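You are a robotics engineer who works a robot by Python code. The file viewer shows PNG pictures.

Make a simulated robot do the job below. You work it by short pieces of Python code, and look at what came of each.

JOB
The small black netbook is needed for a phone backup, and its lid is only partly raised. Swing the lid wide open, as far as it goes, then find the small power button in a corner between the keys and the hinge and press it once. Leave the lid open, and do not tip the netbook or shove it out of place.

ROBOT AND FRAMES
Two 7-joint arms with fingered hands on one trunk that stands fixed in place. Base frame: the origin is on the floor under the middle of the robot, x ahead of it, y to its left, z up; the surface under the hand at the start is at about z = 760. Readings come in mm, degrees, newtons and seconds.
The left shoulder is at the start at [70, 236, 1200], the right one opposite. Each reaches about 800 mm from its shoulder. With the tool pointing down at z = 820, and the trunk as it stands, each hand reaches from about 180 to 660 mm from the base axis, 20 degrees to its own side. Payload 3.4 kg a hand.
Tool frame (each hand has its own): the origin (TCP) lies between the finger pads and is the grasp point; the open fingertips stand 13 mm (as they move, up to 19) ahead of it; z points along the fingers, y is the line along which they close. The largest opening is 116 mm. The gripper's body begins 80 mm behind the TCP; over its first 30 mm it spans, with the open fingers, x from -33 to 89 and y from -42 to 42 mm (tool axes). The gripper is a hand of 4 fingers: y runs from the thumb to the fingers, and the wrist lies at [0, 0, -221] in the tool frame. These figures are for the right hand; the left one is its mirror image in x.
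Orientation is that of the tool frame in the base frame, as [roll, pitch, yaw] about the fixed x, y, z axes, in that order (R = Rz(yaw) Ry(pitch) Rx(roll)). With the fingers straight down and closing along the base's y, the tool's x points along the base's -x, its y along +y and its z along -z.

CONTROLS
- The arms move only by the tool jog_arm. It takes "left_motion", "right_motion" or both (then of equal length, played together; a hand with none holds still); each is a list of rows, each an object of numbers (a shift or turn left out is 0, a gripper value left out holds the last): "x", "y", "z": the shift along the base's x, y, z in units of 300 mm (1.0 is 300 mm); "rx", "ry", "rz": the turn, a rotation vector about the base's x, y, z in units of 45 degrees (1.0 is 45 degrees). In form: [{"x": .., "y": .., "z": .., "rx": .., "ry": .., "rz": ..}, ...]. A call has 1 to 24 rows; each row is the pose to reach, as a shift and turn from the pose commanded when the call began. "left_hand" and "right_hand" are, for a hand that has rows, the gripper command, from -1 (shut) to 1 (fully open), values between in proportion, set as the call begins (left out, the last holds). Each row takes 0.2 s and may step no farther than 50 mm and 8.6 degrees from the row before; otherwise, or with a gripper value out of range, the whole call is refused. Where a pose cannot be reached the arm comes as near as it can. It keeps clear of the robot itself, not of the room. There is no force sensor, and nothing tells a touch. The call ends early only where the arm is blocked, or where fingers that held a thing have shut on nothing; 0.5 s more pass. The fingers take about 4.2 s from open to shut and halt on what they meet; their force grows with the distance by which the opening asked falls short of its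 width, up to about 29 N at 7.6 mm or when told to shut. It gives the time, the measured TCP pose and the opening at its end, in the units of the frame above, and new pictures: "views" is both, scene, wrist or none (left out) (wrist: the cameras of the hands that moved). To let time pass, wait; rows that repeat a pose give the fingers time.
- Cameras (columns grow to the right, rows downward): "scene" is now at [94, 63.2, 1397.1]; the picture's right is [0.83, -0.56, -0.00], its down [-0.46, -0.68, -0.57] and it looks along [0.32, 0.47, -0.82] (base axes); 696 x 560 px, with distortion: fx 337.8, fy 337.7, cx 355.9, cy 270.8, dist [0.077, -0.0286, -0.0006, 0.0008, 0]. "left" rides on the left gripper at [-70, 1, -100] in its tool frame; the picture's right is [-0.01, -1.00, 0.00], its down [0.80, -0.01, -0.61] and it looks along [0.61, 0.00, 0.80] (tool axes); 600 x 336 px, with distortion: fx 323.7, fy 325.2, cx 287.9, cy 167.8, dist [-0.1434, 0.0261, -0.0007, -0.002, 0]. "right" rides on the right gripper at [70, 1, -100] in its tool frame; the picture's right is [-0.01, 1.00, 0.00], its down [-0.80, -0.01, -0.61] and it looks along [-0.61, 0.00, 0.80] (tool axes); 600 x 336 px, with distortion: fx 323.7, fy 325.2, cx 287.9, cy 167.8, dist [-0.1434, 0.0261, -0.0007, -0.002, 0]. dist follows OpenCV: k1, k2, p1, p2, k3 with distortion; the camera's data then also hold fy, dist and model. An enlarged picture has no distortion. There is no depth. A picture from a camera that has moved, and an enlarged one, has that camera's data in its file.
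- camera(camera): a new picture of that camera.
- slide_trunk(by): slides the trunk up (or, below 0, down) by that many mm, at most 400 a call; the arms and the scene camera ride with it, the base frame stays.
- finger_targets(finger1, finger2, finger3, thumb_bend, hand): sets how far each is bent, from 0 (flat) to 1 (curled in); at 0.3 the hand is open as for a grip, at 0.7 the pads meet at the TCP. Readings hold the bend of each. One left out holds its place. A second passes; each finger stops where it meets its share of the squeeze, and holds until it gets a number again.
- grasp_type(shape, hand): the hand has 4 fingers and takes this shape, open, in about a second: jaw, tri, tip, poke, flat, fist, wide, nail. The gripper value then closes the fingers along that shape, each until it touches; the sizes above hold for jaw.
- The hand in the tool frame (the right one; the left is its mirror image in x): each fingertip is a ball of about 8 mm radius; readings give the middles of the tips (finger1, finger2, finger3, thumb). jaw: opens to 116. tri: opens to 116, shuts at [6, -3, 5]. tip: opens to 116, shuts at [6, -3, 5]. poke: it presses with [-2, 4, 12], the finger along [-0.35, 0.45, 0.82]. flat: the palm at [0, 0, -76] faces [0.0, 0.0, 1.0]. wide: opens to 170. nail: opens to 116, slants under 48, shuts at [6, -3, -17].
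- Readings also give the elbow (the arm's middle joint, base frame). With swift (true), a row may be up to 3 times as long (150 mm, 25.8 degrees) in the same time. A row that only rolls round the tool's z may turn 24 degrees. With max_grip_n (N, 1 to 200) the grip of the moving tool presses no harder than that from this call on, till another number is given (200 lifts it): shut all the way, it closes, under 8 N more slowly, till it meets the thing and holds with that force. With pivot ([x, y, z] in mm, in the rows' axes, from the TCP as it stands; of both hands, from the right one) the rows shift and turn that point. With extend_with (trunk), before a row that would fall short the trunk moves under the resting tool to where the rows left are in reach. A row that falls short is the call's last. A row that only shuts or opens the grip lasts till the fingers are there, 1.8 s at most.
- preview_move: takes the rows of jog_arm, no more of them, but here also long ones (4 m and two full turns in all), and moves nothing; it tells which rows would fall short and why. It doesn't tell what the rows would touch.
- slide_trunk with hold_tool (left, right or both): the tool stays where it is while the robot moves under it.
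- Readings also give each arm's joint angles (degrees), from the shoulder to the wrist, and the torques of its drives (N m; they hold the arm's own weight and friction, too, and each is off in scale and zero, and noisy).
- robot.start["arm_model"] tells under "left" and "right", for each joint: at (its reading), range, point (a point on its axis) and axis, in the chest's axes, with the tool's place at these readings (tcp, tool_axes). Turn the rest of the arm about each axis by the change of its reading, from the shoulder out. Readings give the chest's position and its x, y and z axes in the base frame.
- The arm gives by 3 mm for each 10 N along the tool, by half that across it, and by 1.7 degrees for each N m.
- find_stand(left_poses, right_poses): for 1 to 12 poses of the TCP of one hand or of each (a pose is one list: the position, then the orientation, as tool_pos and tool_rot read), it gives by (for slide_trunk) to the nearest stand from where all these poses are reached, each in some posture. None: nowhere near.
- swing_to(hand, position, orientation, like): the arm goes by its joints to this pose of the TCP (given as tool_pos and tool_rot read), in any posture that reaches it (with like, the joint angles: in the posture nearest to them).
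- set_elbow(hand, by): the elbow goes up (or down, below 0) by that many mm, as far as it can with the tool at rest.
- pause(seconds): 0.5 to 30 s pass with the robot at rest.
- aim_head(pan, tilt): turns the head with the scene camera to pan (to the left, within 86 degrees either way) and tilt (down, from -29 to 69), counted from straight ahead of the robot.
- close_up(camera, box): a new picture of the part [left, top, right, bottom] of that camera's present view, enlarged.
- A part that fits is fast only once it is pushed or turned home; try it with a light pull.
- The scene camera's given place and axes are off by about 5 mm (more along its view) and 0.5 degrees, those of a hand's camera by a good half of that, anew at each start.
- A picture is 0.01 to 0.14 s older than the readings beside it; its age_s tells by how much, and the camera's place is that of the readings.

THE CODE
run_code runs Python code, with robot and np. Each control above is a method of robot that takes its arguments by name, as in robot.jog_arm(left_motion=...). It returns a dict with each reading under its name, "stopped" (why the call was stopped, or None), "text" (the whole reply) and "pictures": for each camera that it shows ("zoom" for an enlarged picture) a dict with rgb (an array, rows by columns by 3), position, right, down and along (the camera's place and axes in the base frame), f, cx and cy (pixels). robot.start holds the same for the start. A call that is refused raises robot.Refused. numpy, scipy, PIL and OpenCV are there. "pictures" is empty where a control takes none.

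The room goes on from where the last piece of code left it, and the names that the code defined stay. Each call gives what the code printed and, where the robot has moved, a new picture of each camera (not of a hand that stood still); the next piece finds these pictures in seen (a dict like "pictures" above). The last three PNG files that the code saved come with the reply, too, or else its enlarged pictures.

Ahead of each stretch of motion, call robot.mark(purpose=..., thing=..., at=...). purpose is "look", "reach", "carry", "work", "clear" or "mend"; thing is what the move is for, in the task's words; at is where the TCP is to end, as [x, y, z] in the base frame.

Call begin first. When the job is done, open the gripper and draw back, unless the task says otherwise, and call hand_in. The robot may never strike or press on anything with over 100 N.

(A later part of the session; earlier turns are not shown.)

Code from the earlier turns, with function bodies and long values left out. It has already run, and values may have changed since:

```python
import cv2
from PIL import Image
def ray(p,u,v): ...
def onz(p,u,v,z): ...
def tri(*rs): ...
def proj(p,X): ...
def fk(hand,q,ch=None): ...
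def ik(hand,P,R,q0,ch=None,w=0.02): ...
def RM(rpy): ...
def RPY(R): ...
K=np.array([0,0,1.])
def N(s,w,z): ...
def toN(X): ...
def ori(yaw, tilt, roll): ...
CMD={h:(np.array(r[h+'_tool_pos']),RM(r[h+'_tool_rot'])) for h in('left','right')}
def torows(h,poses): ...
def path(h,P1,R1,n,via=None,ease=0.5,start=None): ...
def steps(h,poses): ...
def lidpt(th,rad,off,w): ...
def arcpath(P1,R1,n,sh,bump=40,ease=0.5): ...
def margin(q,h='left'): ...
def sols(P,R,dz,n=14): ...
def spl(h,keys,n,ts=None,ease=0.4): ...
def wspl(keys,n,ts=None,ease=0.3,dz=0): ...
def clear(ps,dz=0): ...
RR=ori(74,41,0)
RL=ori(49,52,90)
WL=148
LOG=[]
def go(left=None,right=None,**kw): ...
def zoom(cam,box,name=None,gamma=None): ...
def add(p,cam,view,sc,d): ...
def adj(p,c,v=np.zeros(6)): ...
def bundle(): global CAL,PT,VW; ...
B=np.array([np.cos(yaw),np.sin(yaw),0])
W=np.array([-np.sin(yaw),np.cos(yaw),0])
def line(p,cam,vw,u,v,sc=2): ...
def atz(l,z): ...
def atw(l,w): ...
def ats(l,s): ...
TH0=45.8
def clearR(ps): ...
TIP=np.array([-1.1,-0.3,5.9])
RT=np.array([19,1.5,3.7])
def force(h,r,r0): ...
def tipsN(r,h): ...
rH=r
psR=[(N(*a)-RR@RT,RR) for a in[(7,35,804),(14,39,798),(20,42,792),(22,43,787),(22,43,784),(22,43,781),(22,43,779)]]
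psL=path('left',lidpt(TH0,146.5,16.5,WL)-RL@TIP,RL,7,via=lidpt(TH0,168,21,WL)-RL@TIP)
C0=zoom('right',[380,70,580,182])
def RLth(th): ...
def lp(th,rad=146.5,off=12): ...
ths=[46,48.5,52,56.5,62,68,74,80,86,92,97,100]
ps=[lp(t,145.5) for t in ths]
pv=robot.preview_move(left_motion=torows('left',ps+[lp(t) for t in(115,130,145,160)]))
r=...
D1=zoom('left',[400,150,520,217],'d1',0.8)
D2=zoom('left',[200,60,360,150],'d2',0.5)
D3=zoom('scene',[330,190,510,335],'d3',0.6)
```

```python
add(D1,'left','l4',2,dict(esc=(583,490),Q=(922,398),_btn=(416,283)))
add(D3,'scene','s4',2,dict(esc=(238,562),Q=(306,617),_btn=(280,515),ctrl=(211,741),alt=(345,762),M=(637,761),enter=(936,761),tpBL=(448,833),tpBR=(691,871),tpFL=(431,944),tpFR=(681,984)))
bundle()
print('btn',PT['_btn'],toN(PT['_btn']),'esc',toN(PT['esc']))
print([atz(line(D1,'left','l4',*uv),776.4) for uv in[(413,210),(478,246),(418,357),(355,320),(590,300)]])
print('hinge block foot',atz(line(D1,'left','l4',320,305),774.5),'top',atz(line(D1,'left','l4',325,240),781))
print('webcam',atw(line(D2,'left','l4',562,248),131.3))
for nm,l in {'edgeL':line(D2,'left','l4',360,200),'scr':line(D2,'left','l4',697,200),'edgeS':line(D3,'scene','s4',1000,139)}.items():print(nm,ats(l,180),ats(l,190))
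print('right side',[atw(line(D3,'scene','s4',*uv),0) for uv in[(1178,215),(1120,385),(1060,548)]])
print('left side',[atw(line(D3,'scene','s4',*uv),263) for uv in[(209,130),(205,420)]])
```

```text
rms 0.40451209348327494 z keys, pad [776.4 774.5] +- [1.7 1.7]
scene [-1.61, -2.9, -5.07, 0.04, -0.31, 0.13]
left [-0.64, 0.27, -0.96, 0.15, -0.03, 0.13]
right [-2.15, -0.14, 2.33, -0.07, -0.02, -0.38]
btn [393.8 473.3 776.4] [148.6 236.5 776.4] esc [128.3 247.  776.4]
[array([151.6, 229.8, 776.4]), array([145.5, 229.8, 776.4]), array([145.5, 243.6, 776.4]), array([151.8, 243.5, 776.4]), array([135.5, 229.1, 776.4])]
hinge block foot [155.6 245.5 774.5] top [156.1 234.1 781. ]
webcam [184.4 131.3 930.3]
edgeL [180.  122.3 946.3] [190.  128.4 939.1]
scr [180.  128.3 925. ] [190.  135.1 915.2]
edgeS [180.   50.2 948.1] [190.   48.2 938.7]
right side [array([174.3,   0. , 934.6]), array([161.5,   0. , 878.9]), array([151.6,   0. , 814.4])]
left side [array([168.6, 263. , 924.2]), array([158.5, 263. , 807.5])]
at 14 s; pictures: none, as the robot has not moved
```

```python
def lag(r,th,rad=145.5):
    t=np.radians(th);tv=np.array([np.sin(t),0,np.cos(t)]);d=toN(lidpt(th,rad,12,WL))-tipsN(r,'left')[3]
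    e=CMD['left'][0]-np.array(r['left_tool_pos']);e=np.array([e@B,e@W,e[2]])
    return d@tv,e@tv
print(lag(r,100))
robot.mark(purpose='work',thing='swing the netbook lid open to its stop',at=[float(v) for v in lp(135,145.5)[0]])
for seg in[[103,107,112,116,119],[121.5,123.5],[126,128],[130.5,132.5],[135,137]]:
    r=go([lp(t,145.5) for t in seg]);TH=seg[-1]
    lg=lag(r,TH);print('TH',TH,'lag',np.array(lg),'FR',force('right',r,rH))
    if lg[0]>4 or r['stopped']:break
C1=zoom('right',[380,70,580,182])
Image.fromarray(np.vstack([C0['rgb'],C1['rgb']])).save('c.png')
E2=zoom('left',[200,60,360,150],'e2',0.5)
```

```text
(np.float64(1.7817937409657885), np.float64(2.849378745978252))
stopped None t 16.0 chest [2.9, 2.1, 1249.6]
left [501.9 458.9 921.4] N [214.8 149.9 921.4] err [-2.2 -0.7  1.1] [-0.1 -0.3  0. ]
   q [92.2, 70.3, -125.4, 109.4, -152.9, 69.7, -65.0] tq [8.38, 0.42, 5.7, 0.07, -0.79, 0.31, 0.04]
   tips [[-19.3, 13.2, -19.7], [18.9, 13.0, -20.9], [19.5, -12.8, -21.4], [-1.4, 0.6, 5.9]]
right [445.4 257.  800. ] N [ 32.1  47.1 800. ] err [-0.5 -1.   5.7] [ 0.1  0.2 -0.2]
   q [60.5, -19.8, -113.6, 40.1, -88.9, 20.7, 75.6] tq [9.16, -2.13, 1.89, -0.92, -0.21, 0.2, -0.1]
   tips [[18.8, 6.1, 3.4], [-19.8, 5.0, 2.7], [-18.9, -3.7, 3.5], [18.8, -3.0, 2.5]]
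TH 119 lag [2.1 2.3] FR [ 1.   2.7 -8.2]
stopped None t 17.1 chest [2.9, 2.1, 1249.6]
left [509.6 466.2 916.5] N [225.4 149.6 916.5] err [-1.8 -0.6  1.3] [-0.2  0.  -0. ]
   q [91.6, 69.4, -125.2, 106.3, -151.9, 67.4, -65.8] tq [9.16, 0.49, 5.76, -0.31, -0.67, 0.24, -0.02]
   tips [[-19.3, 13.2, -19.7], [18.9, 13.0, -20.9], [19.5, -12.8, -21.4], [-1.3, 1.1, 5.7]]
right [445.4 257.  800. ] N [ 32.1  47.1 800. ] err [-0.5 -1.   5.7] [ 0.1  0.2 -0.2]
   q [60.5, -19.8, -113.6, 40.1, -88.9, 20.7, 75.6] tq [9.62, -1.64, 1.75, -0.57, -0.25, 0.16, -0.09]
   tips [[18.8, 6.1, 3.4], [-19.8, 5.0, 2.7], [-18.8, -5.4, 2.4], [18.8, -3.0, 2.5]]
TH 123.5 lag [2.1 2.1] FR [ 0.2  0.9 -6.3]
stopped None t 18.0 chest [3.0, 2.1, 1249.6]
left [518.  472.5 910.1] N [235.8 148.1 910.1] err [-0.4 -1.3  0.8] [ 0.1 -0.2  0. ]
   q [90.7, 68.3, -125.1, 103.4, -151.7, 65.4, -66.0] tq [8.76, 0.41, 5.42, 0.18, -0.58, 0.17, -0.04]
   tips [[-19.3, 13.2, -19.7], [18.9, 13.0, -20.9], [19.5, -12.8, -21.4], [-1.2, 1.0, 6.4]]
right [445.5 256.9 800. ] N [ 32.1  47.  800. ] err [-0.4 -1.1  5.7] [ 0.1  0.2 -0.2]
   q [60.5, -19.7, -113.6, 40.2, -88.9, 20.7, 75.6] tq [9.35, -2.02, 1.61, -0.49, -0.19, 0.19, -0.08]
   tips [[18.8, 6.1, 3.4], [-19.8, 5.0, 2.7], [-18.8, -5.4, 2.4], [18.5, -2.6, 3.4]]
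TH 128 lag [0.8 1.4] FR [ 0.1  1.8 -7.2]
stopped None t 18.9 chest [0.8, 1.6, 1248.8]
left [521.5 478.4 905. ] N [242.5 149.8 905. ] err [-3.5 -2.   2.3] [-0.2 -0.2 -0. ]
   q [90.0, 67.4, -124.9, 100.8, -150.7, 63.3, -66.6] tq [8.58, -0.09, 5.35, -1.37, -0.85, 0.0, 0.01]
   tips [[-19.3, 13.2, -19.7], [18.9, 13.0, -20.9], [19.5, -12.8, -21.4], [-1.3, -0.2, 6.2]]
right [445.3 256.6 800.2] N [ 31.7  46.9 800.2] err [-0.6 -1.4  5.9] [ 0.   0.  -0.1]
   q [60.4, -19.8, -113.5, 39.9, -88.8, 20.7, 75.3] tq [8.64, -2.77, 2.11, -0.17, -0.04, 0.3, -0.07]
   tips [[18.8, 6.1, 3.4], [-19.8, 5.0, 2.7], [-18.8, -5.4, 2.4], [18.5, -2.6, 3.4]]
TH 132.5 lag [4.1 4.4] FR [-1.   1.9 -6.7]
at 19 s; pictures: scene, left, c.png, e2.png
```

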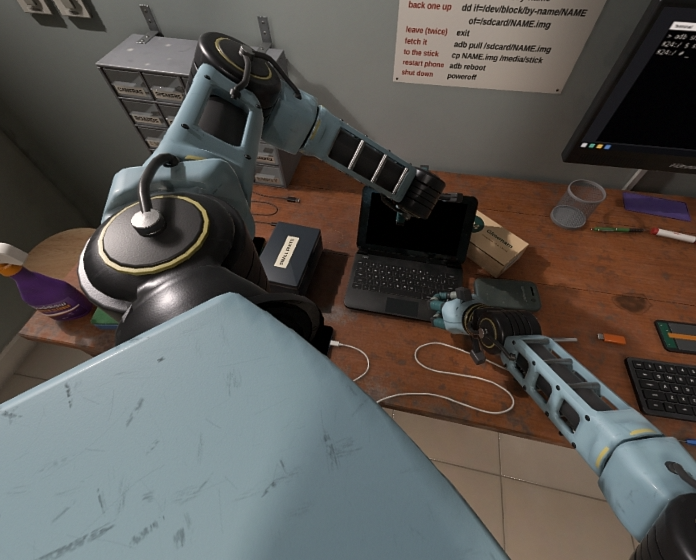

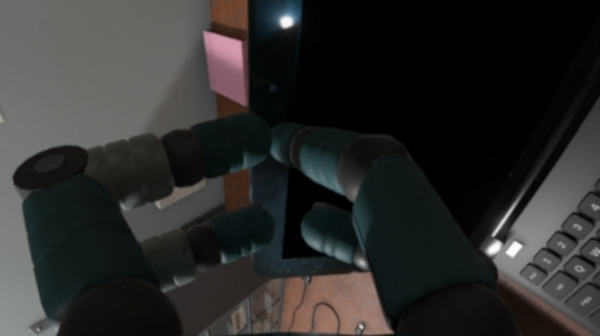

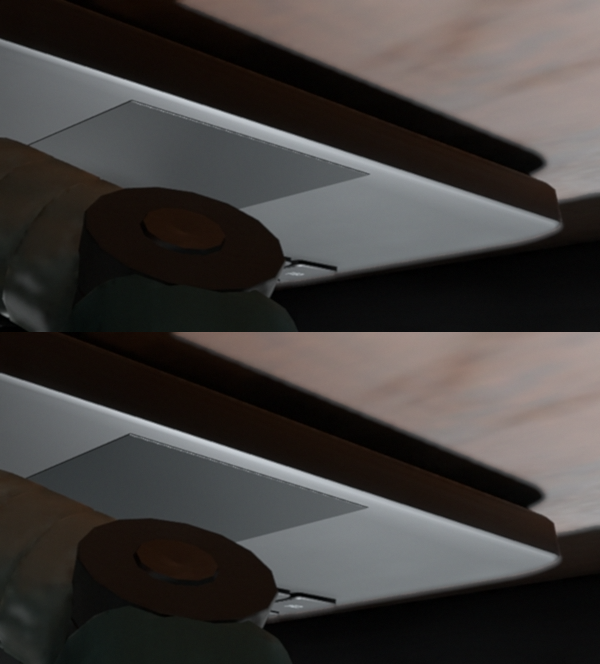

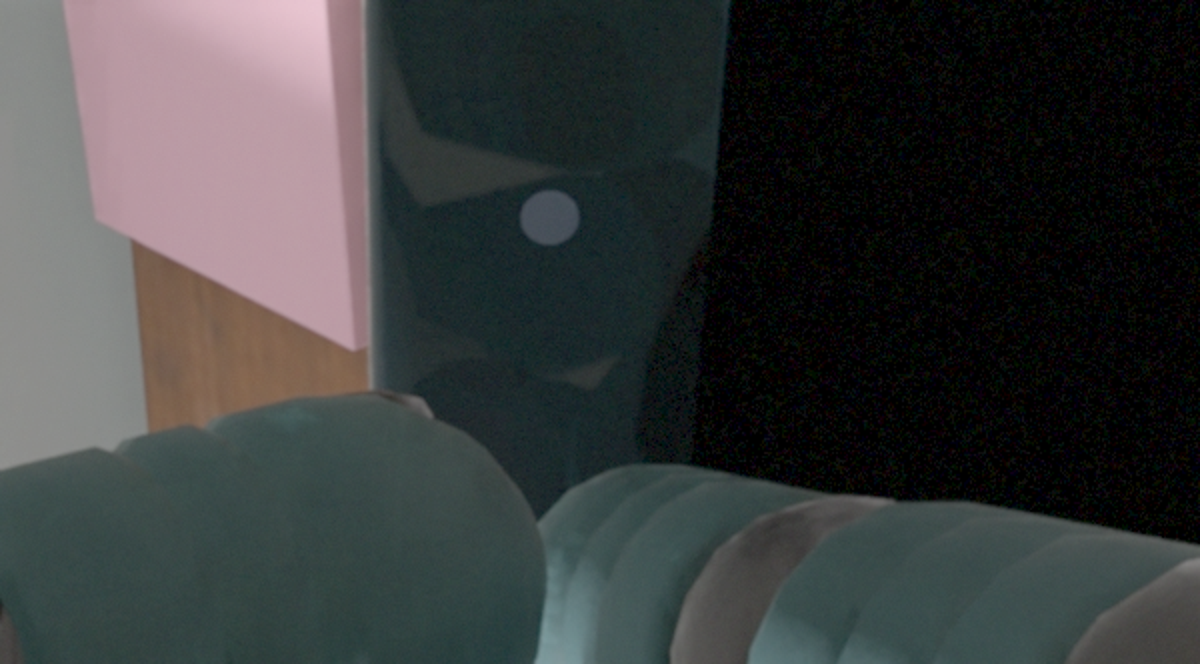

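```python
r128=LOG[-2];r132=r
F0=zoom('scene',[330,180,510,325])
r=go([lp(134.5,145.5)]);print('lag',np.array(lag(r,134.5)),'FL',force('left',r132,r128),force('left',r,r128),'FR',force('right',r,rH))
C1=zoom('right',[380,70,580,182])
Image.fromarray(np.vstack([C0['rgb'],C1['rgb']])).save('c.png')
F1=zoom('scene',[330,180,510,325])
Image.fromarray((255*(np.hstack([F0['rgb'],F1['rgb']])/255.)**.65).astype(np.uint8)).save('f.png')
```

```text
stopped None t 19.7 chest [-0.1, 0.3, 1250.5]
left [522.7 479.  902.8] N [243.7 149.4 902.8] err [-5.1 -4.2  3.3] [-0.3 -0.3 -0.1]
   q [89.5, 66.9, -124.8, 99.5, -150.5, 62.4, -66.7] tq [8.09, 2.09, 4.71, -2.57, -1.01, 0.33, 0.05]
   tips [[-19.3, 13.2, -19.7], [18.9, 13.0, -20.9], [19.5, -12.8, -21.4], [-0.6, 1.0, 6.0]]
right [445.3 256.4 800.9] N [ 31.6  46.7 800.9] err [-0.6 -1.6  6.6] [ 0.2  0.  -0. ]
   q [60.4, -19.9, -113.3, 39.8, -88.7, 20.8, 75.1] tq [7.16, -1.03, 0.4, -0.62, -0.14, 1.33, -0.1]
   tips [[18.8, 6.1, 3.4], [-19.8, 5.0, 2.7], [-18.8, -5.4, 2.4], [18.5, -2.6, 3.4]]
lag [6.9 7. ] FL [ 5.  3. -4.] [ 5.6  6.3 -5.3] FR [-2.4 -1.5 -9.6]
at 20 s; pictures: scene, c.png, f.png
```

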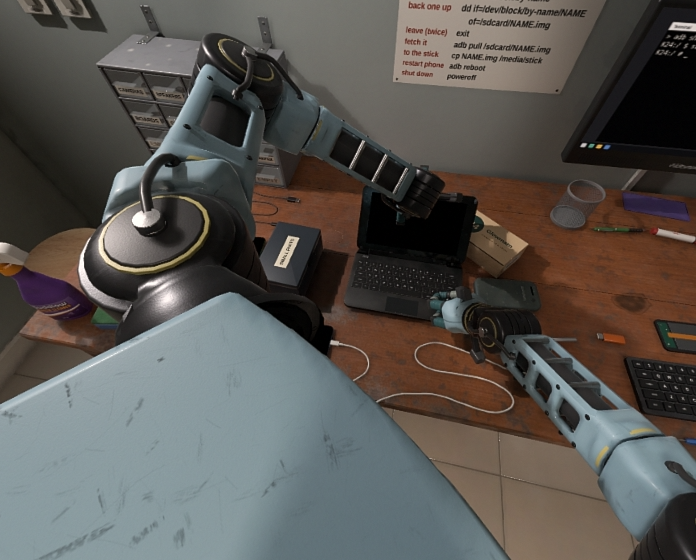

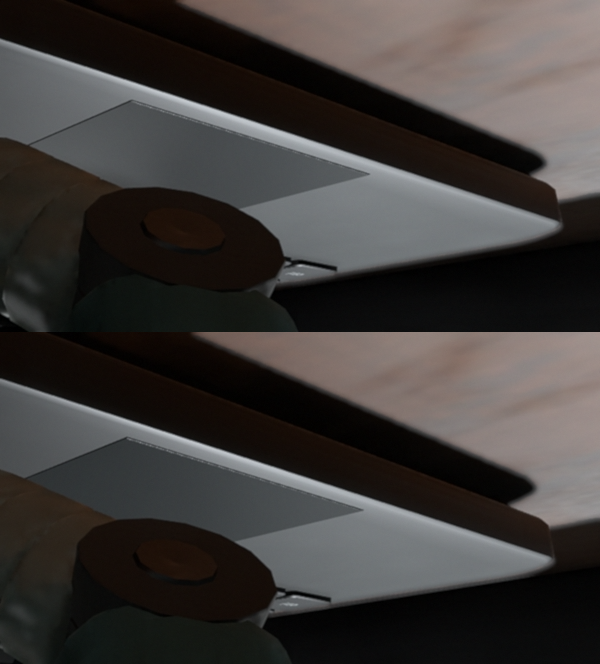

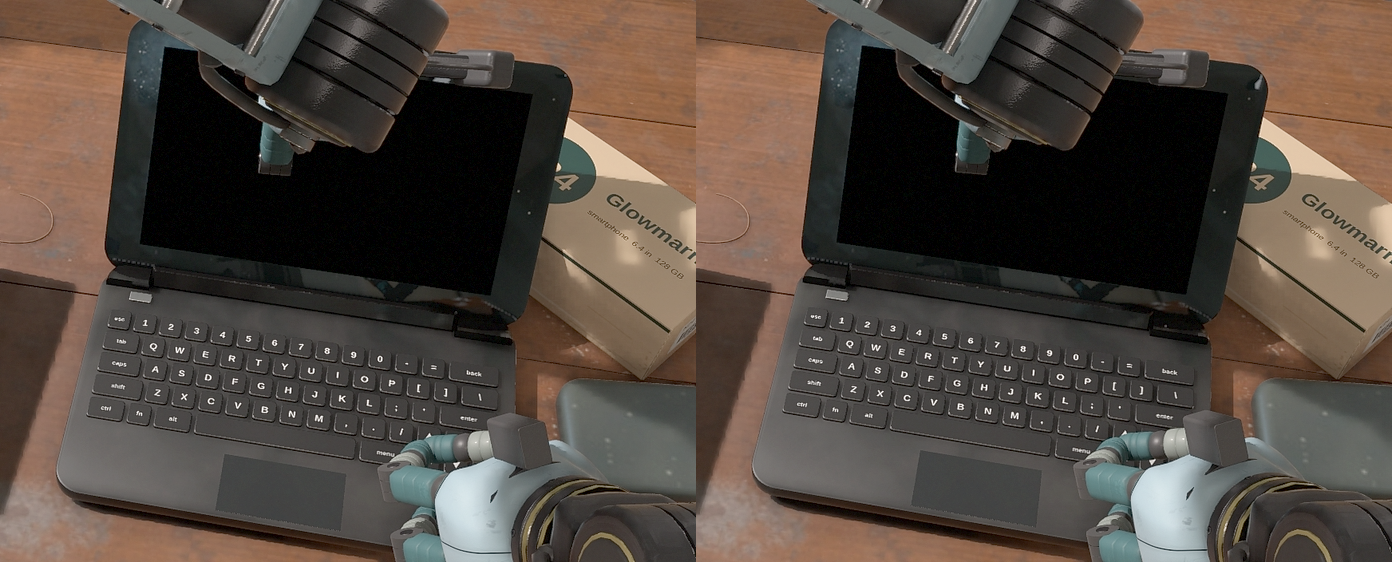

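```python
LP=np.array([lidpt(130,a,4,w) for a in np.linspace(0,159,40) for w in np.linspace(-2,264,70)])
HP=[((-1,0,6),8),((-19,13,-20),8),((19,13,-21),8),((19,-13,-21),8)]+[((sx*19,sy*54,-42),15) for sx in(-1,1) for sy in(-1,1)]+[((-70,0,-105),32),((0,0,-120),48)]
RB=ori(45,24,0);BS,BW=146.3,236.0
Phov=N(BS-3,BW,805)-RB@TIP
first=[lp(130,145.5),lp(123,145.5)]
ps=first+path('left',Phov,RB,14,via=N(140,205,905),ease=0.4,start=first[-1])
print(steps('left',ps),[round(clear([p])) for p in ps],clear([(N(BS,BW,783)-RB@TIP,RB)]))
pv=robot.preview_move(left_motion=torows('left',ps+[(N(BS,BW,778)-RB@TIP,RB)]));print(pv['text'])
if 'fall short' not in pv['text'] and steps('left',ps)[1]<8.6:
    robot.mark(purpose='reach',thing='power button',at=[float(v) for v in Phov])
    r=go(ps);print(tipsN(r,'left'))
    G1=zoom('left',[220,80,380,170],'g1',0.6)
    G2=zoom('scene',[325,205,405,285],'g2',0.6)
```

```text
(np.float64(17.838316868462456), np.float64(7.60440952550646)) [0, 18, 23, 29, 35, 40, 43, 46, 47, 45, 43, 39, 33, 27, 21, 16] 4.016323465129531
every row is in reach
left fingertips at the last pose, as now bent (base frame): [[385.0, 484.0, 810.0], [361.0, 459.0, 795.0], [379.0, 441.0, 795.0], [390.0, 471.0, 779.0]]
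stopped None t 23.4 chest [0.9, 2.3, 1249.5]
left [385.9 466.8 809.4] N [138.4 237.5 809.4] err [-1.9 -0.2 -0.5] [0.2 0.1 0.3]
   q [76.1, 82.9, -121.3, 109.2, -142.6, 49.2, 11.2] tq [5.21, 1.89, 4.77, 0.81, -0.29, 0.01, 0.01]
   tips [[-19.3, 13.2, -19.7], [18.9, 13.0, -20.9], [19.5, -12.8, -21.4], [-0.6, 1.0, 6.0]]
right [446.8 255.4 799.4] N [ 32.   45.  799.4] err [ 0.9 -2.6  5.1] [ 0.1  0.2 -0. ]
   q [60.5, -19.7, -113.5, 40.1, -88.8, 20.7, 75.4] tq [8.81, -1.9, 1.74, -0.49, -0.15, 0.33, -0.1]
   tips [[18.8, 6.1, 3.4], [-19.8, 5.0, 2.7], [-18.8, -5.4, 2.4], [18.5, -2.6, 3.4]]
[[147.9 250.7 835.3]
 [112.5 250.4 820.8]
 [111.9 224.6 820.9]
 [141.4 238.5 804.2]]
at 23 s; pictures: scene, left, g1.png, g2.png
```

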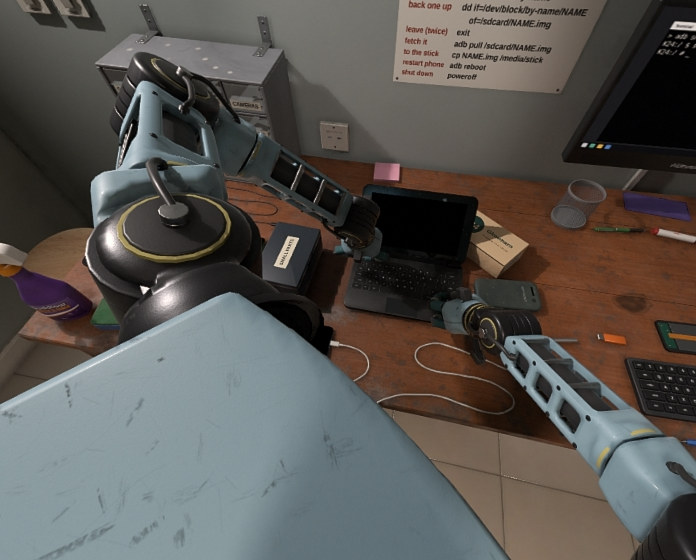

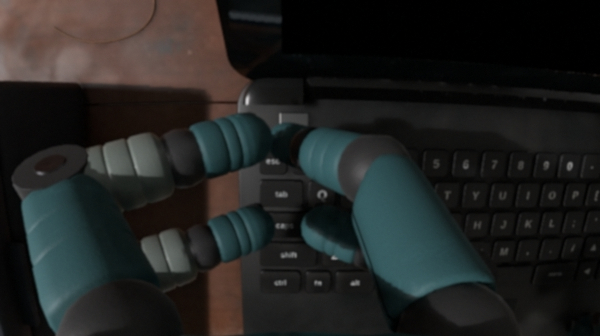

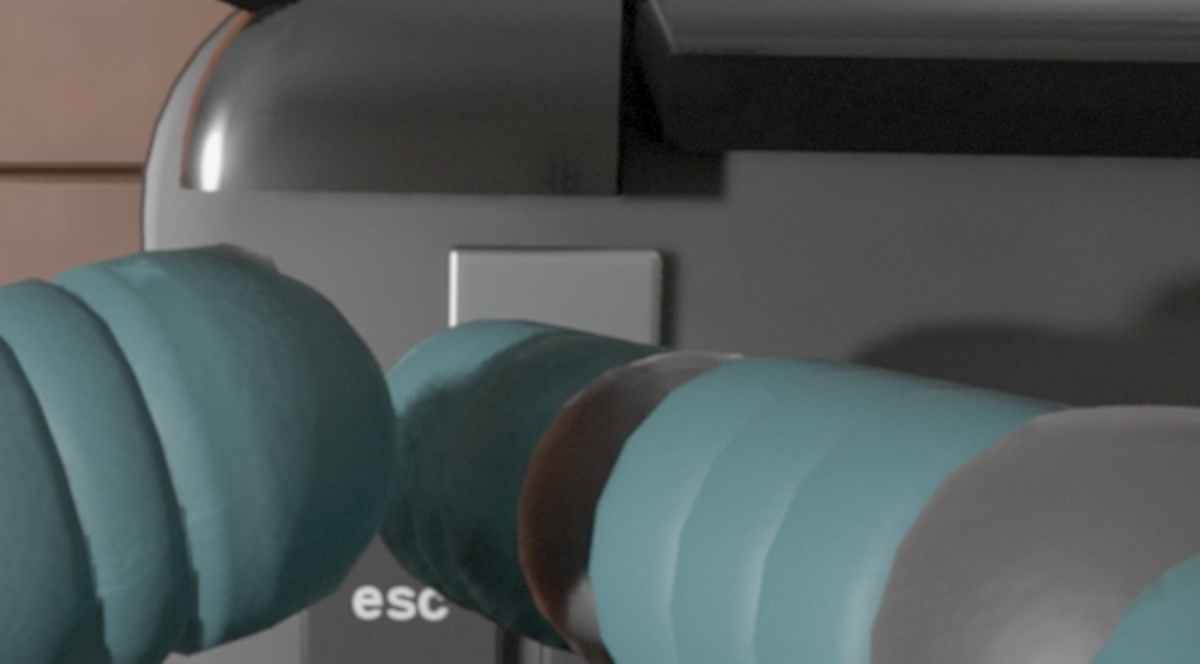

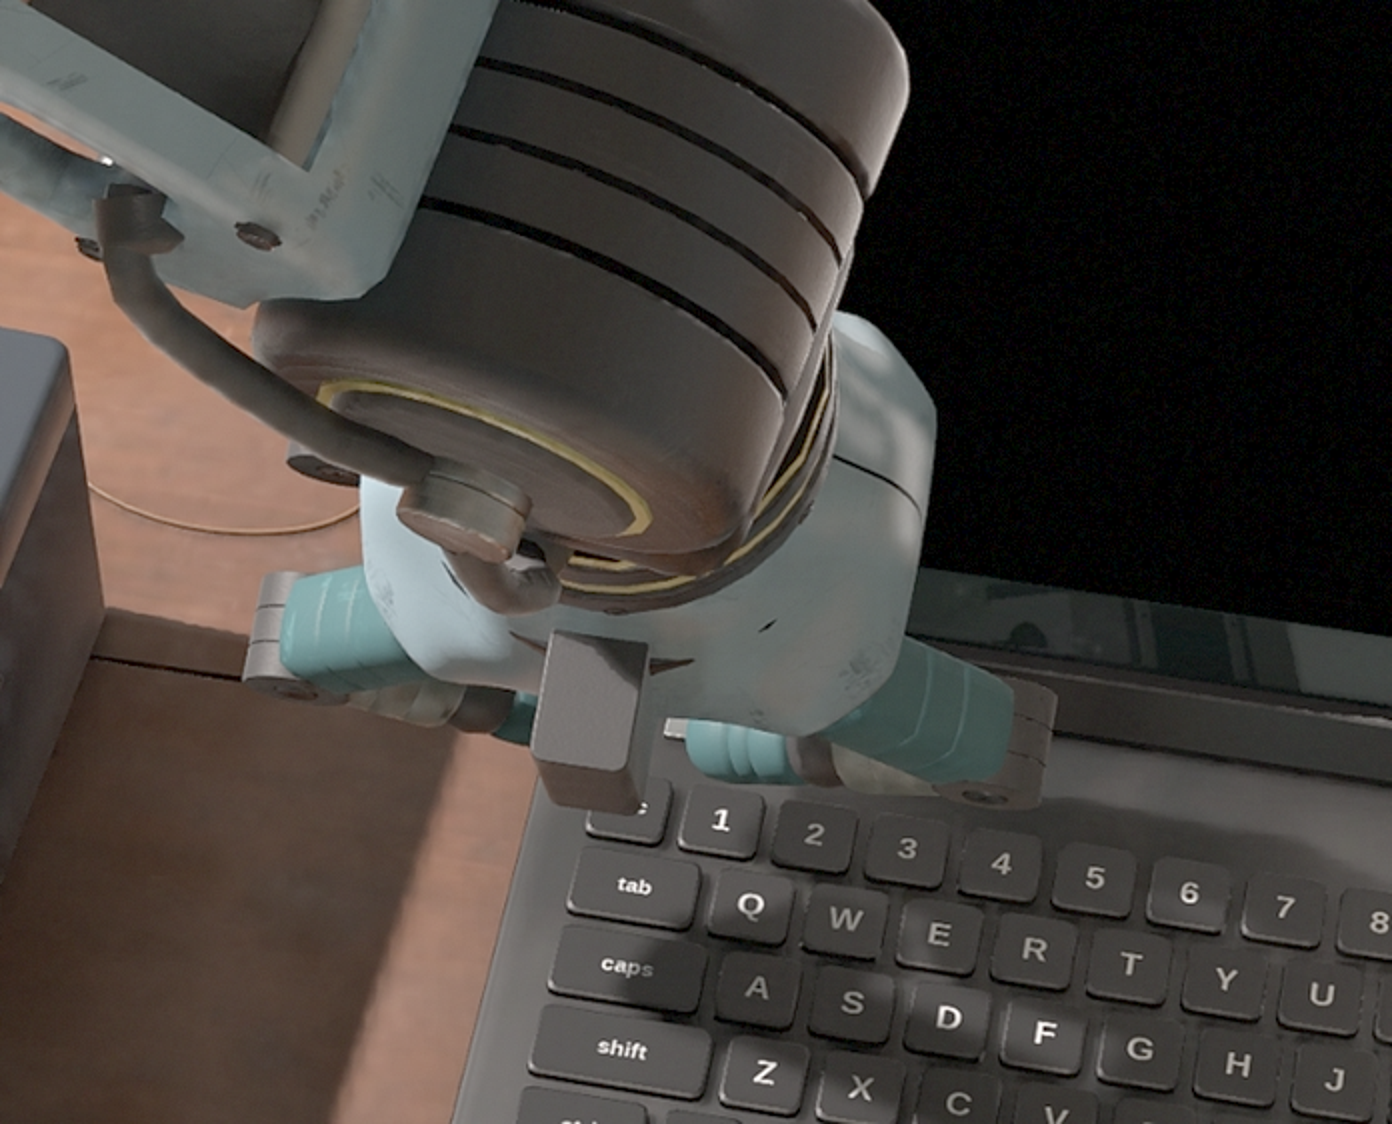

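```python
rV=r
print('btn rear corners',[atz(line(G1,'left','l5',*uv),776.4) for uv in[(450,249),(661,251)]],'hinge block',atz(line(G1,'left','l5',550,194),778),'esc',atz(line(G1,'left','l5',400,603),776.4))
print('tip outline',[atz(line(G1,'left','l5',*uv),804.2) for uv in[(510,320),(390,372),(380,535),(440,595),(515,465)]])
q=adj(G1,CAL['left']);T=N(*tipsN(r,'left')[3]);c=proj(q,T)[0]*2+.5;rad=8/((T-q['position'])@q['along'])*G1['f']*2
im=np.array(Image.open('g1.png'));cv2.circle(im,(int(c[0]),int(c[1])),int(rad),(255,255,0),2);Image.fromarray(im).save('g1o.png');print(c,rad)
```

```text
btn rear corners [array([152.5, 242.6, 776.4]), array([152.5, 228.7, 776.4])] hinge block [156.1 236.1 778. ] esc [128.6 245.9 776.4]
tip outline [array([150.3, 238.7, 804.2]), array([147.5, 245.3, 804.2]), array([138.4, 245.9, 804.2]), array([135. , 242.5, 804.2]), array([142.4, 238.4, 804.2])]
[511.7 483.1] 144.47717105809994
at 23 s; pictures: g1o.png
```

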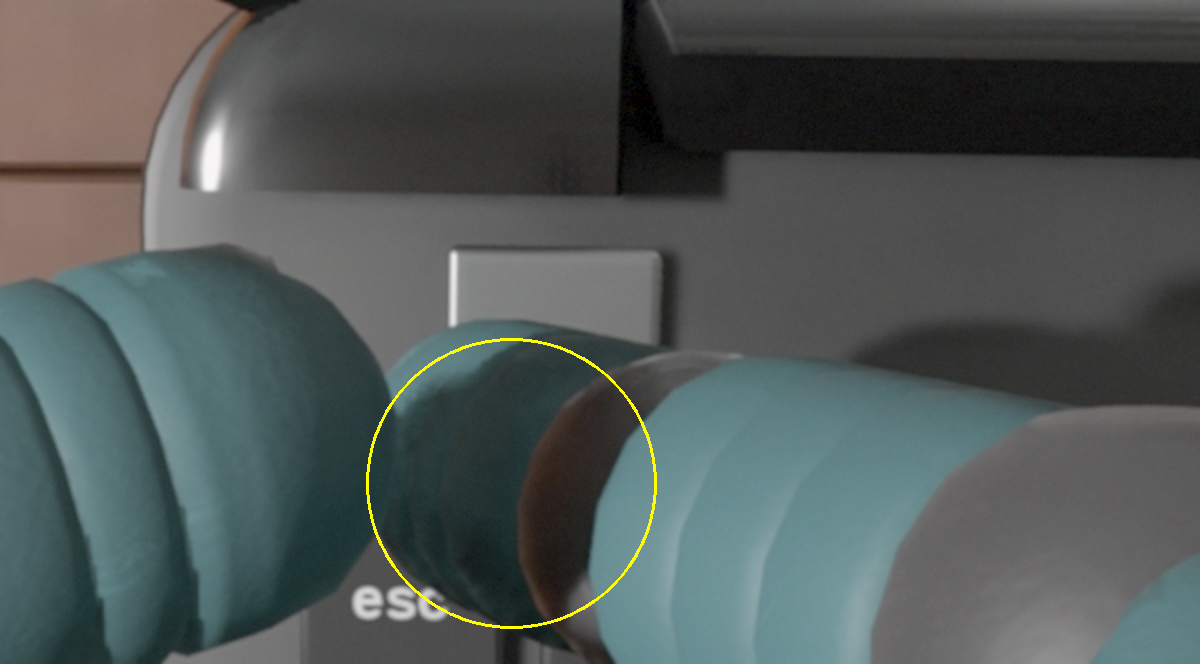

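```python
P0=CMD['left'][0];P1=P0+4.6*B-2.7*W-15.5*K
robot.mark(purpose='reach',thing='power button',at=[float(v) for v in P1])
r=go([(P0+3*B-2*W-6*K,RB),(P0+4.6*B-2.7*W-12*K,RB),(P1,RB)]);print(tipsN(r,'left'))
G3=zoom('left',[220,80,380,170],'g3',0.6);rV=r
```

```text
stopped None t 24.5 chest [0.9, 2.2, 1249.5]
left [391.2 467.4 794.9] N [142.6 234.2 794.9] err [-1.8 -1.   0.5] [0.1 0.1 0.2]
   q [74.3, 79.7, -121.6, 105.7, -143.2, 47.2, 13.2] tq [5.61, 2.37, 4.56, 0.81, -0.4, 0.05, 0.06]
   tips [[-19.3, 13.2, -19.7], [18.9, 13.0, -20.9], [19.5, -12.8, -21.4], [-0.6, 1.0, 6.0]]
right [446.8 255.4 799.4] N [ 32.   45.  799.4] err [ 0.9 -2.6  5.1] [ 0.1  0.2 -0. ]
   q [60.5, -19.7, -113.5, 40.1, -88.9, 20.7, 75.4] tq [8.86, -1.96, 1.82, -0.65, -0.15, 0.35, -0.13]
   tips [[18.8, 6.1, 3.4], [-19.8, 5.0, 2.7], [-18.8, -5.4, 2.4], [18.5, -2.6, 3.4]]
[[152.1 247.3 820.8]
 [116.7 247.1 806.3]
 [116.1 221.3 806.5]
 [145.5 235.2 789.7]]
at 25 s; pictures: scene, left, g3.png
```

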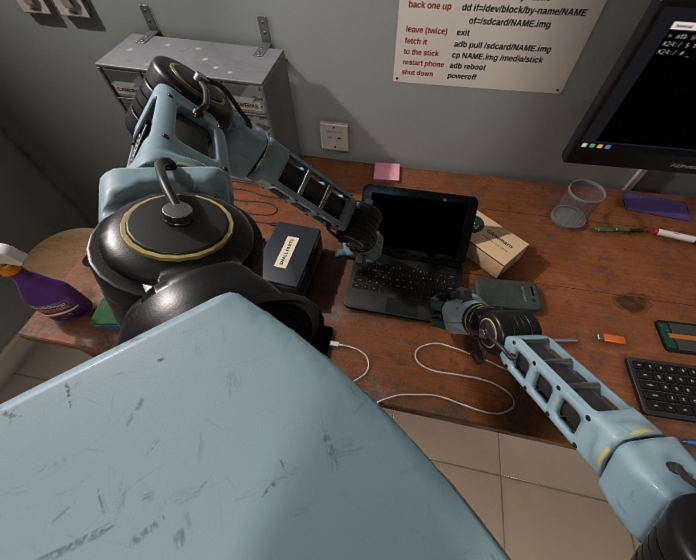

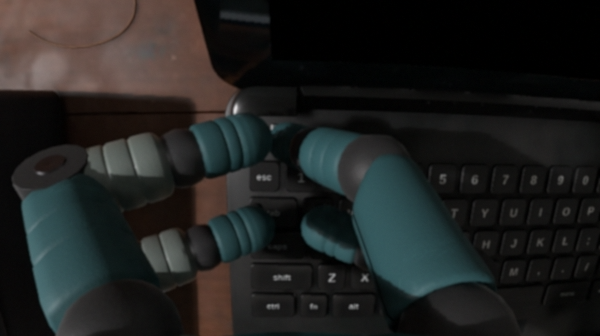

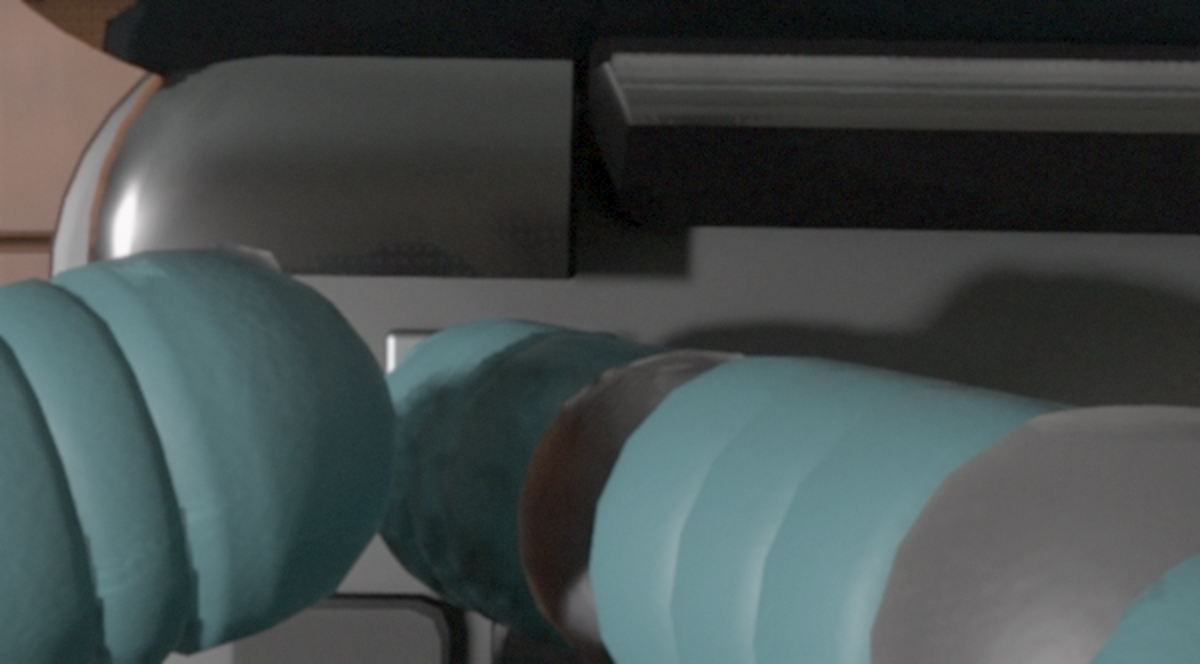

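```python
print([atz(line(G3,'left','l6',*uv),776.4) for uv in[(387,331),(500,277),(380,595)]],atz(line(G3,'left','l6',515,465),789.7))
P0=CMD['left'][0]+0.9*B
robot.mark(purpose='work',thing='press the power button once',at=[float(v) for v in P0-10.5*K])
r=go([(P0-d*K,RB) for d in(3.5,7,10.5)],views='both');F=force('left',r,rV);print('F',F,tipsN(r,'left')[3])
ez=r['left_tool_pos'][2]-CMD['left'][0][2]
if -F[2]<5 and ez<4:
    r=go([(P0-13*K,RB)],views='both');F=force('left',r,rV);print('F',F,tipsN(r,'left')[3])
rP=r
gp=robot.close_up(camera='left',box=[220,80,380,170])['pictures']['zoom']
robot.mark(purpose='clear',thing='power button',at=[float(v) for v in P0+22*K-8*B])
r=go([(P0-2*K,RB),(P0+10*K-2*B,RB),(P0+22*K-8*B,RB)])
Image.fromarray((255*(gp['rgb']/255.)**.6).astype(np.uint8)).resize((1200,664)).save('pressed.png')
Image.fromarray(rP['pictures']['scene']['rgb']).save('pressed_scene.png')
```

```text
[array([151.9, 242.3, 776.4]), array([155.2, 235.5, 776.4]), array([135.7, 242.8, 776.4])] [145.9 234.6 789.7]
stopped None t 25.5 chest [1.2, 1.6, 1251.3]
left [392.4 467.  789.4] N [143.1 233.1 789.4] err [-1.2 -2.   5.5] [ 0.1 -0.1  0.1]
   q [73.1, 78.3, -121.6, 104.0, -144.0, 46.0, 14.5] tq [1.15, 2.64, 0.33, 0.73, 0.64, 0.08, 0.02]
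   tips [[-19.3, 13.2, -19.7], [18.9, 13.0, -20.9], [19.5, -12.8, -21.4], [-1.9, 1.8, 4.9]]
right [446.5 255.7 800.6] N [ 32.   45.4 800.6] err [ 0.6 -2.3  6.3] [ 0.   0.1 -0.1]
   q [60.3, -19.8, -113.4, 39.8, -88.8, 20.7, 75.1] tq [8.67, -2.46, 1.8, -0.4, -0.06, 0.43, -0.1]
   tips [[18.8, 6.1, 3.4], [-19.8, 5.0, 2.7], [-18.8, -5.4, 2.4], [18.5, -2.6, 3.4]]
F [ -2.4   0.5 -11.3] [146.9 234.9 785.7]
stopped None t 26.6 chest [2.3, 2.4, 1250.1]
left [384.6 461.3 818.1] N [133.6 234.5 818.1] err [-3.4 -2.   1.7] [ 0.1 -0.   0.1]
   q [75.5, 83.7, -119.6, 110.9, -142.3, 50.6, 10.6] tq [5.97, 2.82, 5.06, 1.23, -0.24, 0.13, -0.03]
   tips [[-19.3, 13.2, -19.7], [18.9, 13.0, -20.9], [19.5, -12.8, -21.4], [-0.6, 0.8, 5.8]]
right [446.6 255.9 800.5] N [ 32.2  45.5 800.5] err [ 0.7 -2.1  6.2] [-0.1  0.2 -0.1]
   q [60.5, -19.7, -113.5, 40.1, -88.8, 20.8, 75.3] tq [9.75, -2.27, 1.86, 0.13, -0.19, 0.03, -0.03]
   tips [[18.8, 6.1, 3.4], [-19.8, 5.0, 2.7], [-18.8, -5.4, 2.4], [18.5, -2.6, 3.4]]
at 27 s; pictures: scene, left, pressed.png, pressed_scene.png
```

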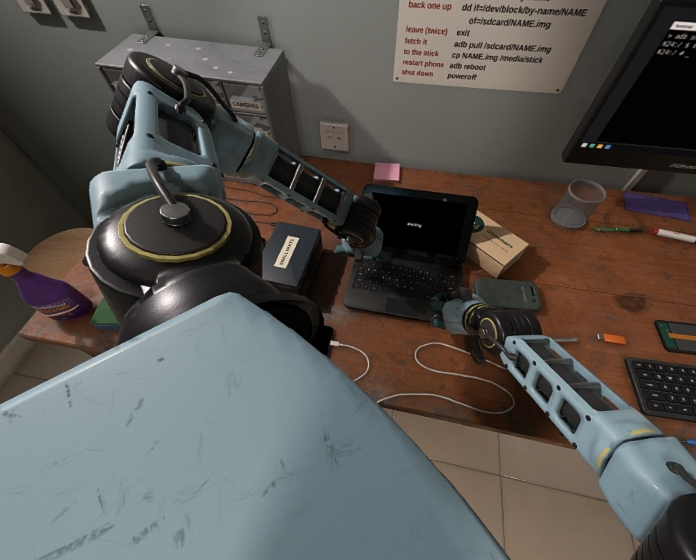

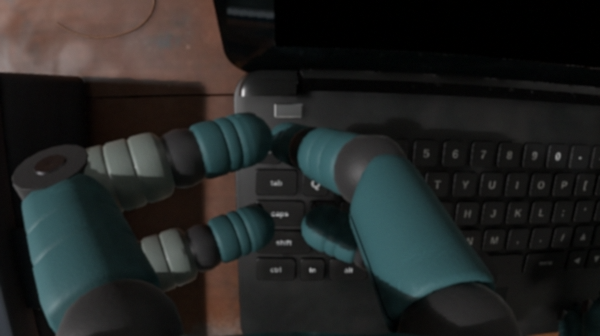

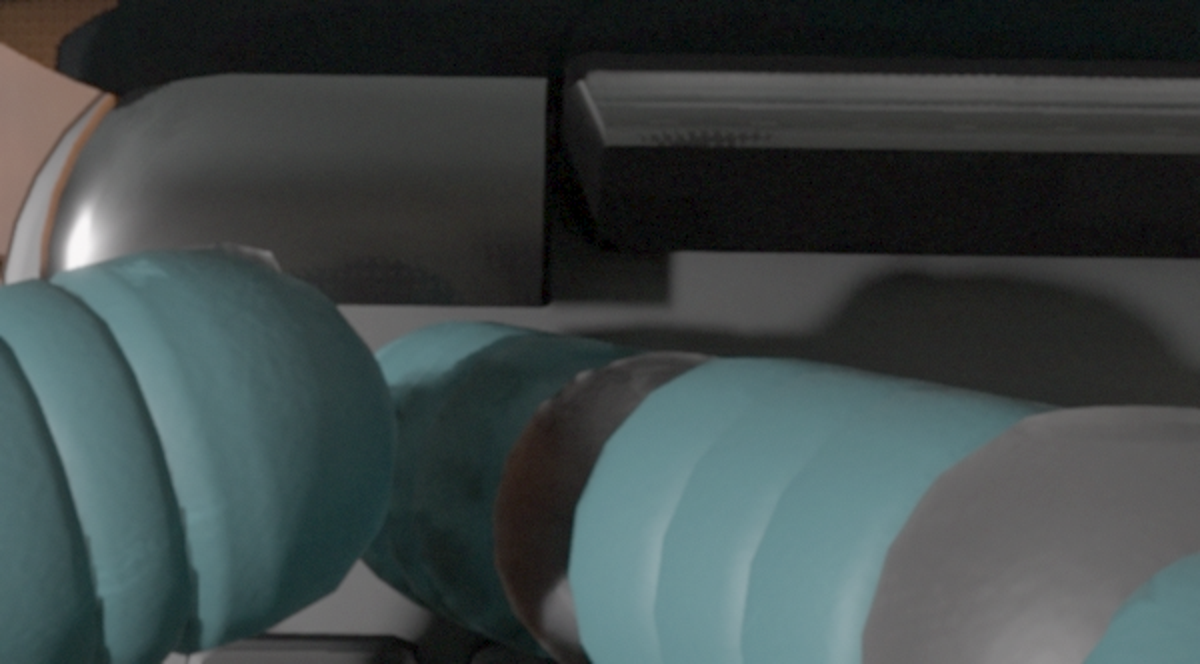

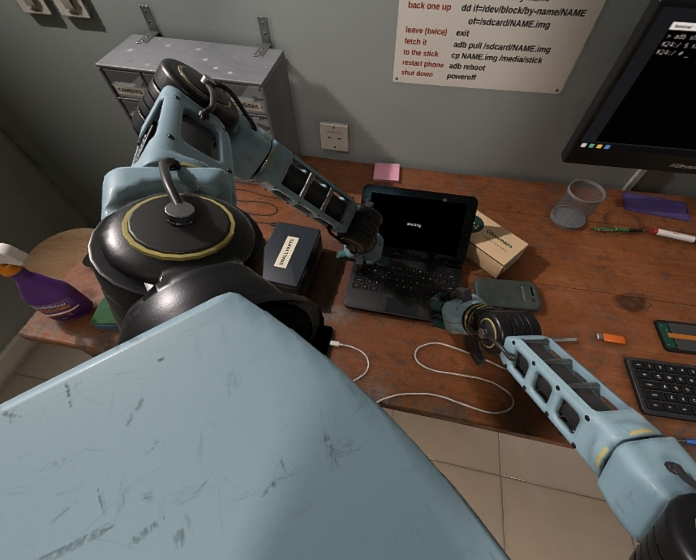

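```python
PLe=N(85,290,990);PRe=N(-70,-30,960)
psL=path('left',PLe,RB,14,via=N(110,245,900),ease=0.3);psR=path('right',PRe,RR,14,via=CMD['right'][0]+90*K,ease=0.5)
print(steps('left',psL),steps('right',psR),[round(clear([p])) for p in psL])
pv=robot.preview_move(left_motion=torows('left',psL),right_motion=torows('right',psR));print(pv['text'])
if 'fall short' not in pv['text']:
    robot.mark(purpose='clear',thing='netbook',at=[float(v) for v in PLe])
    r=go(psL[:4],psR[:4])
    r=go(psL[4:],psR[4:],left_hand=1,right_hand=1)
    print(r['left_shape'],r['left_grip_width'],r['right_grip_width'])
    H=zoom('scene',[330,180,510,325],'h',0.65)
```

```text
(np.float64(15.657913802166108), np.float64(5.73382649421687e-15)) (np.float64(20.11721256905489), np.float64(5.246344708939064e-15)) [30, 39, 50, 61, 72, 85, 97, 109, 122, 134, 145, 156, 166, 175]
every row is in reach
left fingertips at the last pose, as now bent (base frame): [[306.0, 481.0, 1017.0], [282.0, 456.0, 1002.0], [300.0, 438.0, 1002.0], [312.0, 468.0, 986.0]]
right fingertips at the last pose, as now bent (base frame): [[418.0, 118.0, 949.0], [427.0, 146.0, 974.0], [436.0, 143.0, 974.0], [427.0, 117.0, 950.0]]
stopped None t 28.9 chest [2.1, 2.5, 1251.0]
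left [369.8 457.5 860.8] N [120.4 242.3 860.8] err [-2.5 -1.7  0.6] [ 0.  -0.   0.1]
   q [78.1, 92.3, -115.8, 120.4, -139.7, 56.8, 5.0] tq [4.56, 1.82, 4.97, 1.29, -0.35, 0.03, 0.0]
   tips [[-19.3, 13.2, -19.7], [18.9, 13.0, -20.9], [19.5, -12.8, -21.4], [-0.6, 0.8, 5.8]]
right [444.4 249.2 840.2] N [ 25.9  42.3 840.2] err [-0.4 -1.3  3.2] [-0.1  0.1 -0. ]
   q [71.6, -14.1, -117.3, 57.0, -98.2, 20.6, 96.0] tq [11.72, -1.67, 4.3, -0.2, -0.05, -0.59, -0.05]
   tips [[19.4, 7.9, 4.4], [-19.6, 9.1, 5.0], [-18.4, -7.3, 4.9], [18.1, -7.2, 5.1]]
stopped None t 31.6 chest [3.1, 2.1, 1248.3]
left [309.4 466.5 990.6] N [ 84.1 291.4 990.6] err [-1.6  0.3  0.6] [ 0.  -0.   0.1]
   q [85.3, 120.0, -99.8, 141.7, -123.1, 71.5, -16.5] tq [0.6, 0.1, 5.27, 0.87, -0.43, -0.05, 0.04]
   tips [[-19.3, 13.2, -19.7], [18.9, 13.0, -20.9], [19.5, -12.8, -21.4], [-0.6, 0.8, 5.8]]
right [427.1 129.5 964.1] N [-71.  -30.1 964.1] err [-0.6 -0.8  4.1] [-0.1  0.1 -0. ]
   q [94.9, 15.8, -115.6, 103.4, -110.2, 26.3, 117.1] tq [12.41, 0.35, 5.38, -0.5, -0.08, -0.52, -0.06]
   tips [[19.3, 66.3, 4.9], [-19.0, 66.0, 4.8], [-19.3, -66.2, 5.3], [17.8, -67.0, 5.3]]
poke 0.0 115.5
at 32 s; pictures: scene, right, left, h.png
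```

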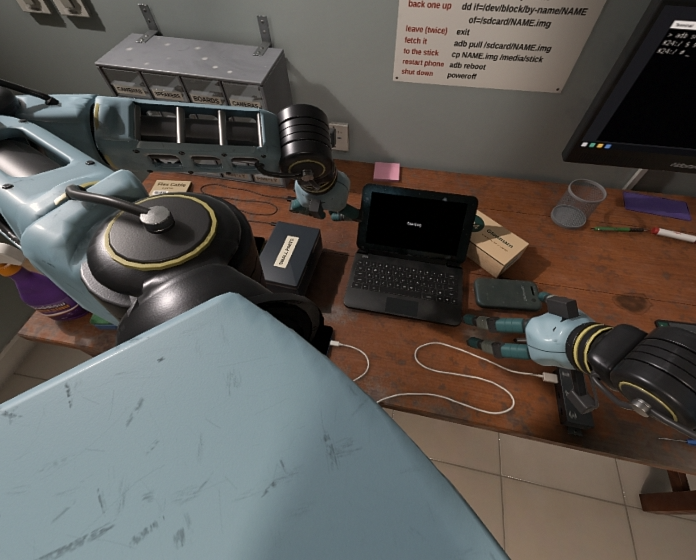

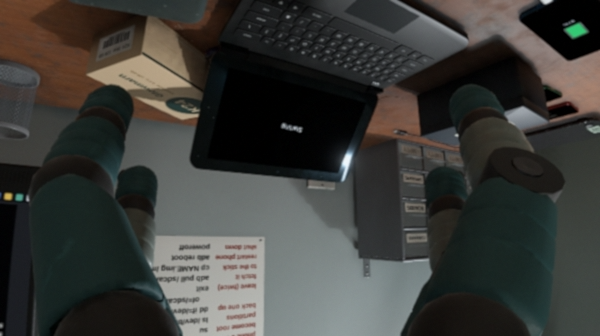

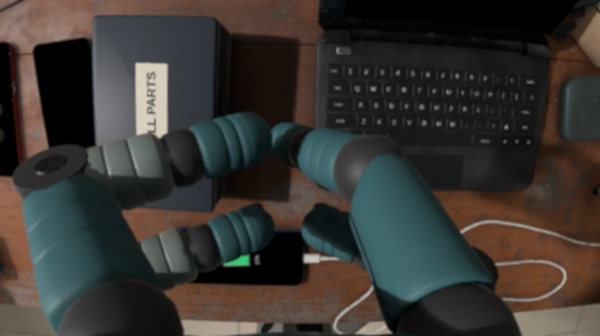

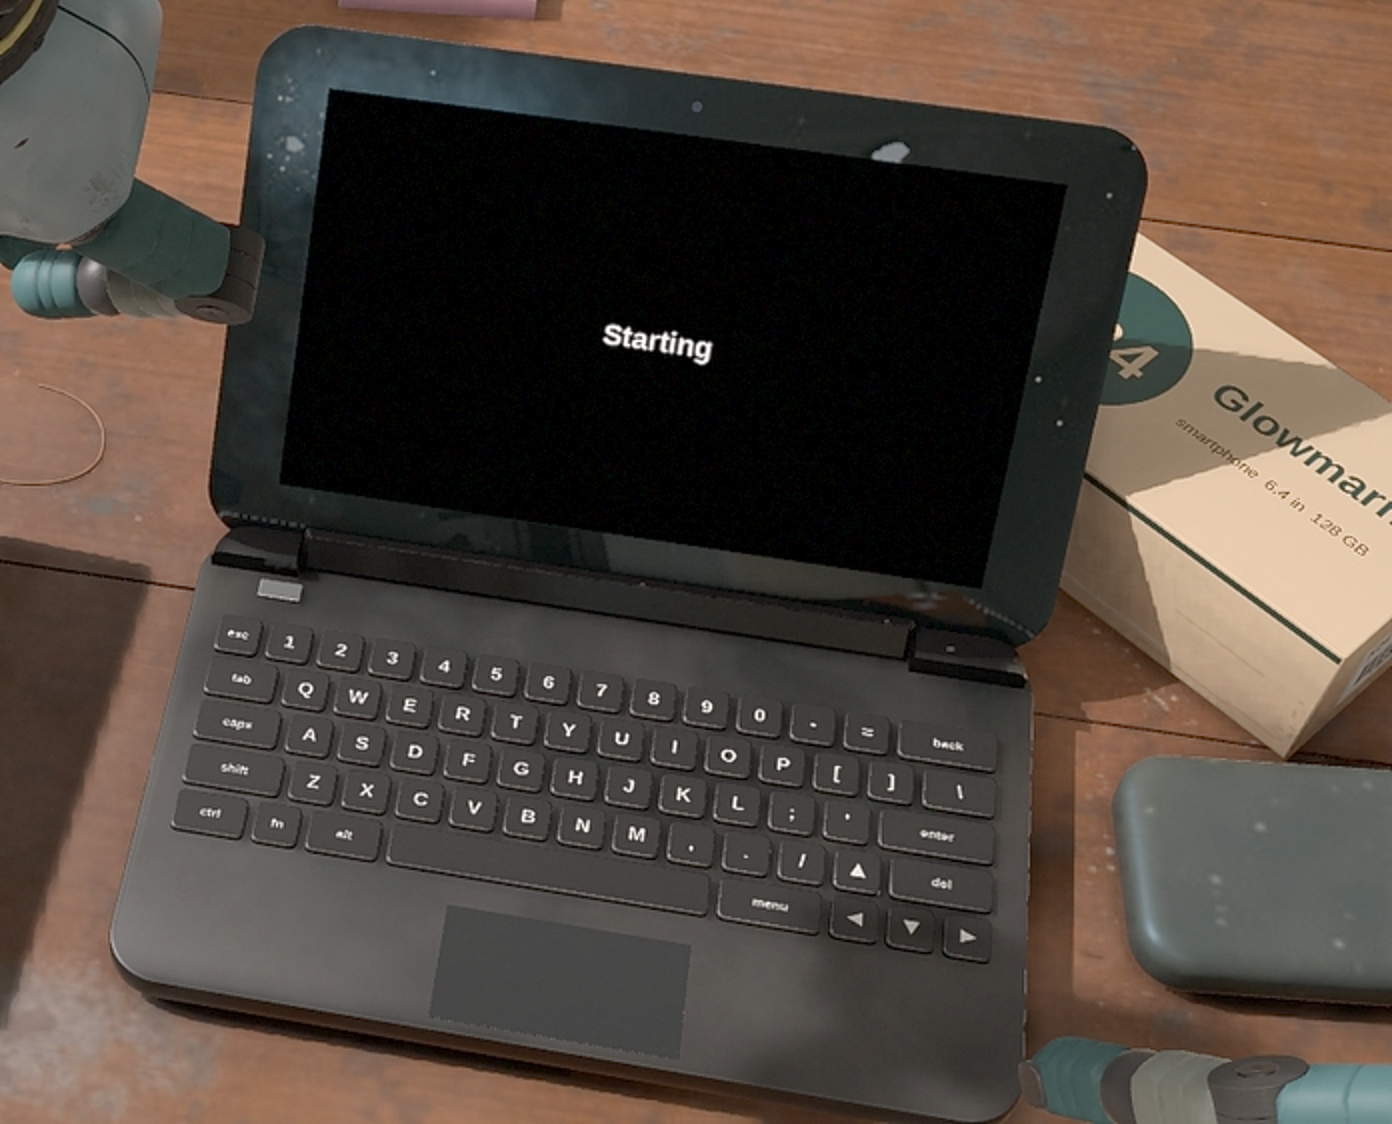

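```python
for k,uv in dict(esc=(238,634),rarrow=(967,937),ctrl=(210,812)).items():print(k,atz(line(H,'scene','x',*uv),776.4)-toN(PT[k]))
print('webcam',atw(line(E2,'left','x',550,217),131.3),atz(line(H,'scene','x',697,106),897))
a=atw(line(H,'scene','x',1066,184),atz(line(H,'scene','x',1066,184),889)[1]);print(a,atw(line(H,'scene','x',981,587),a[1]))
robot.mark(purpose='clear',thing='netbook',at=[float(v) for v in PLe])
r=robot.grasp_type(shape='jaw',hand='left');print(r['left_shape'],r['left_grip_width'],r['stopped'])
H2=zoom('scene',[300,165,550,365],'h2',0.7)
```

```text
esc [ 1.2 -0.4 -0. ]
rarrow [ 0.2  0.  -0.1]
ctrl [1.2 0.2 0. ]
webcam [259.2 131.3 899.6] [263.1 130.3 897. ]
[258.3  18.5 889. ] [181.3  18.5 789. ]
jaw 115.5 None
at 32 s; pictures: scene, left, h2.png
```

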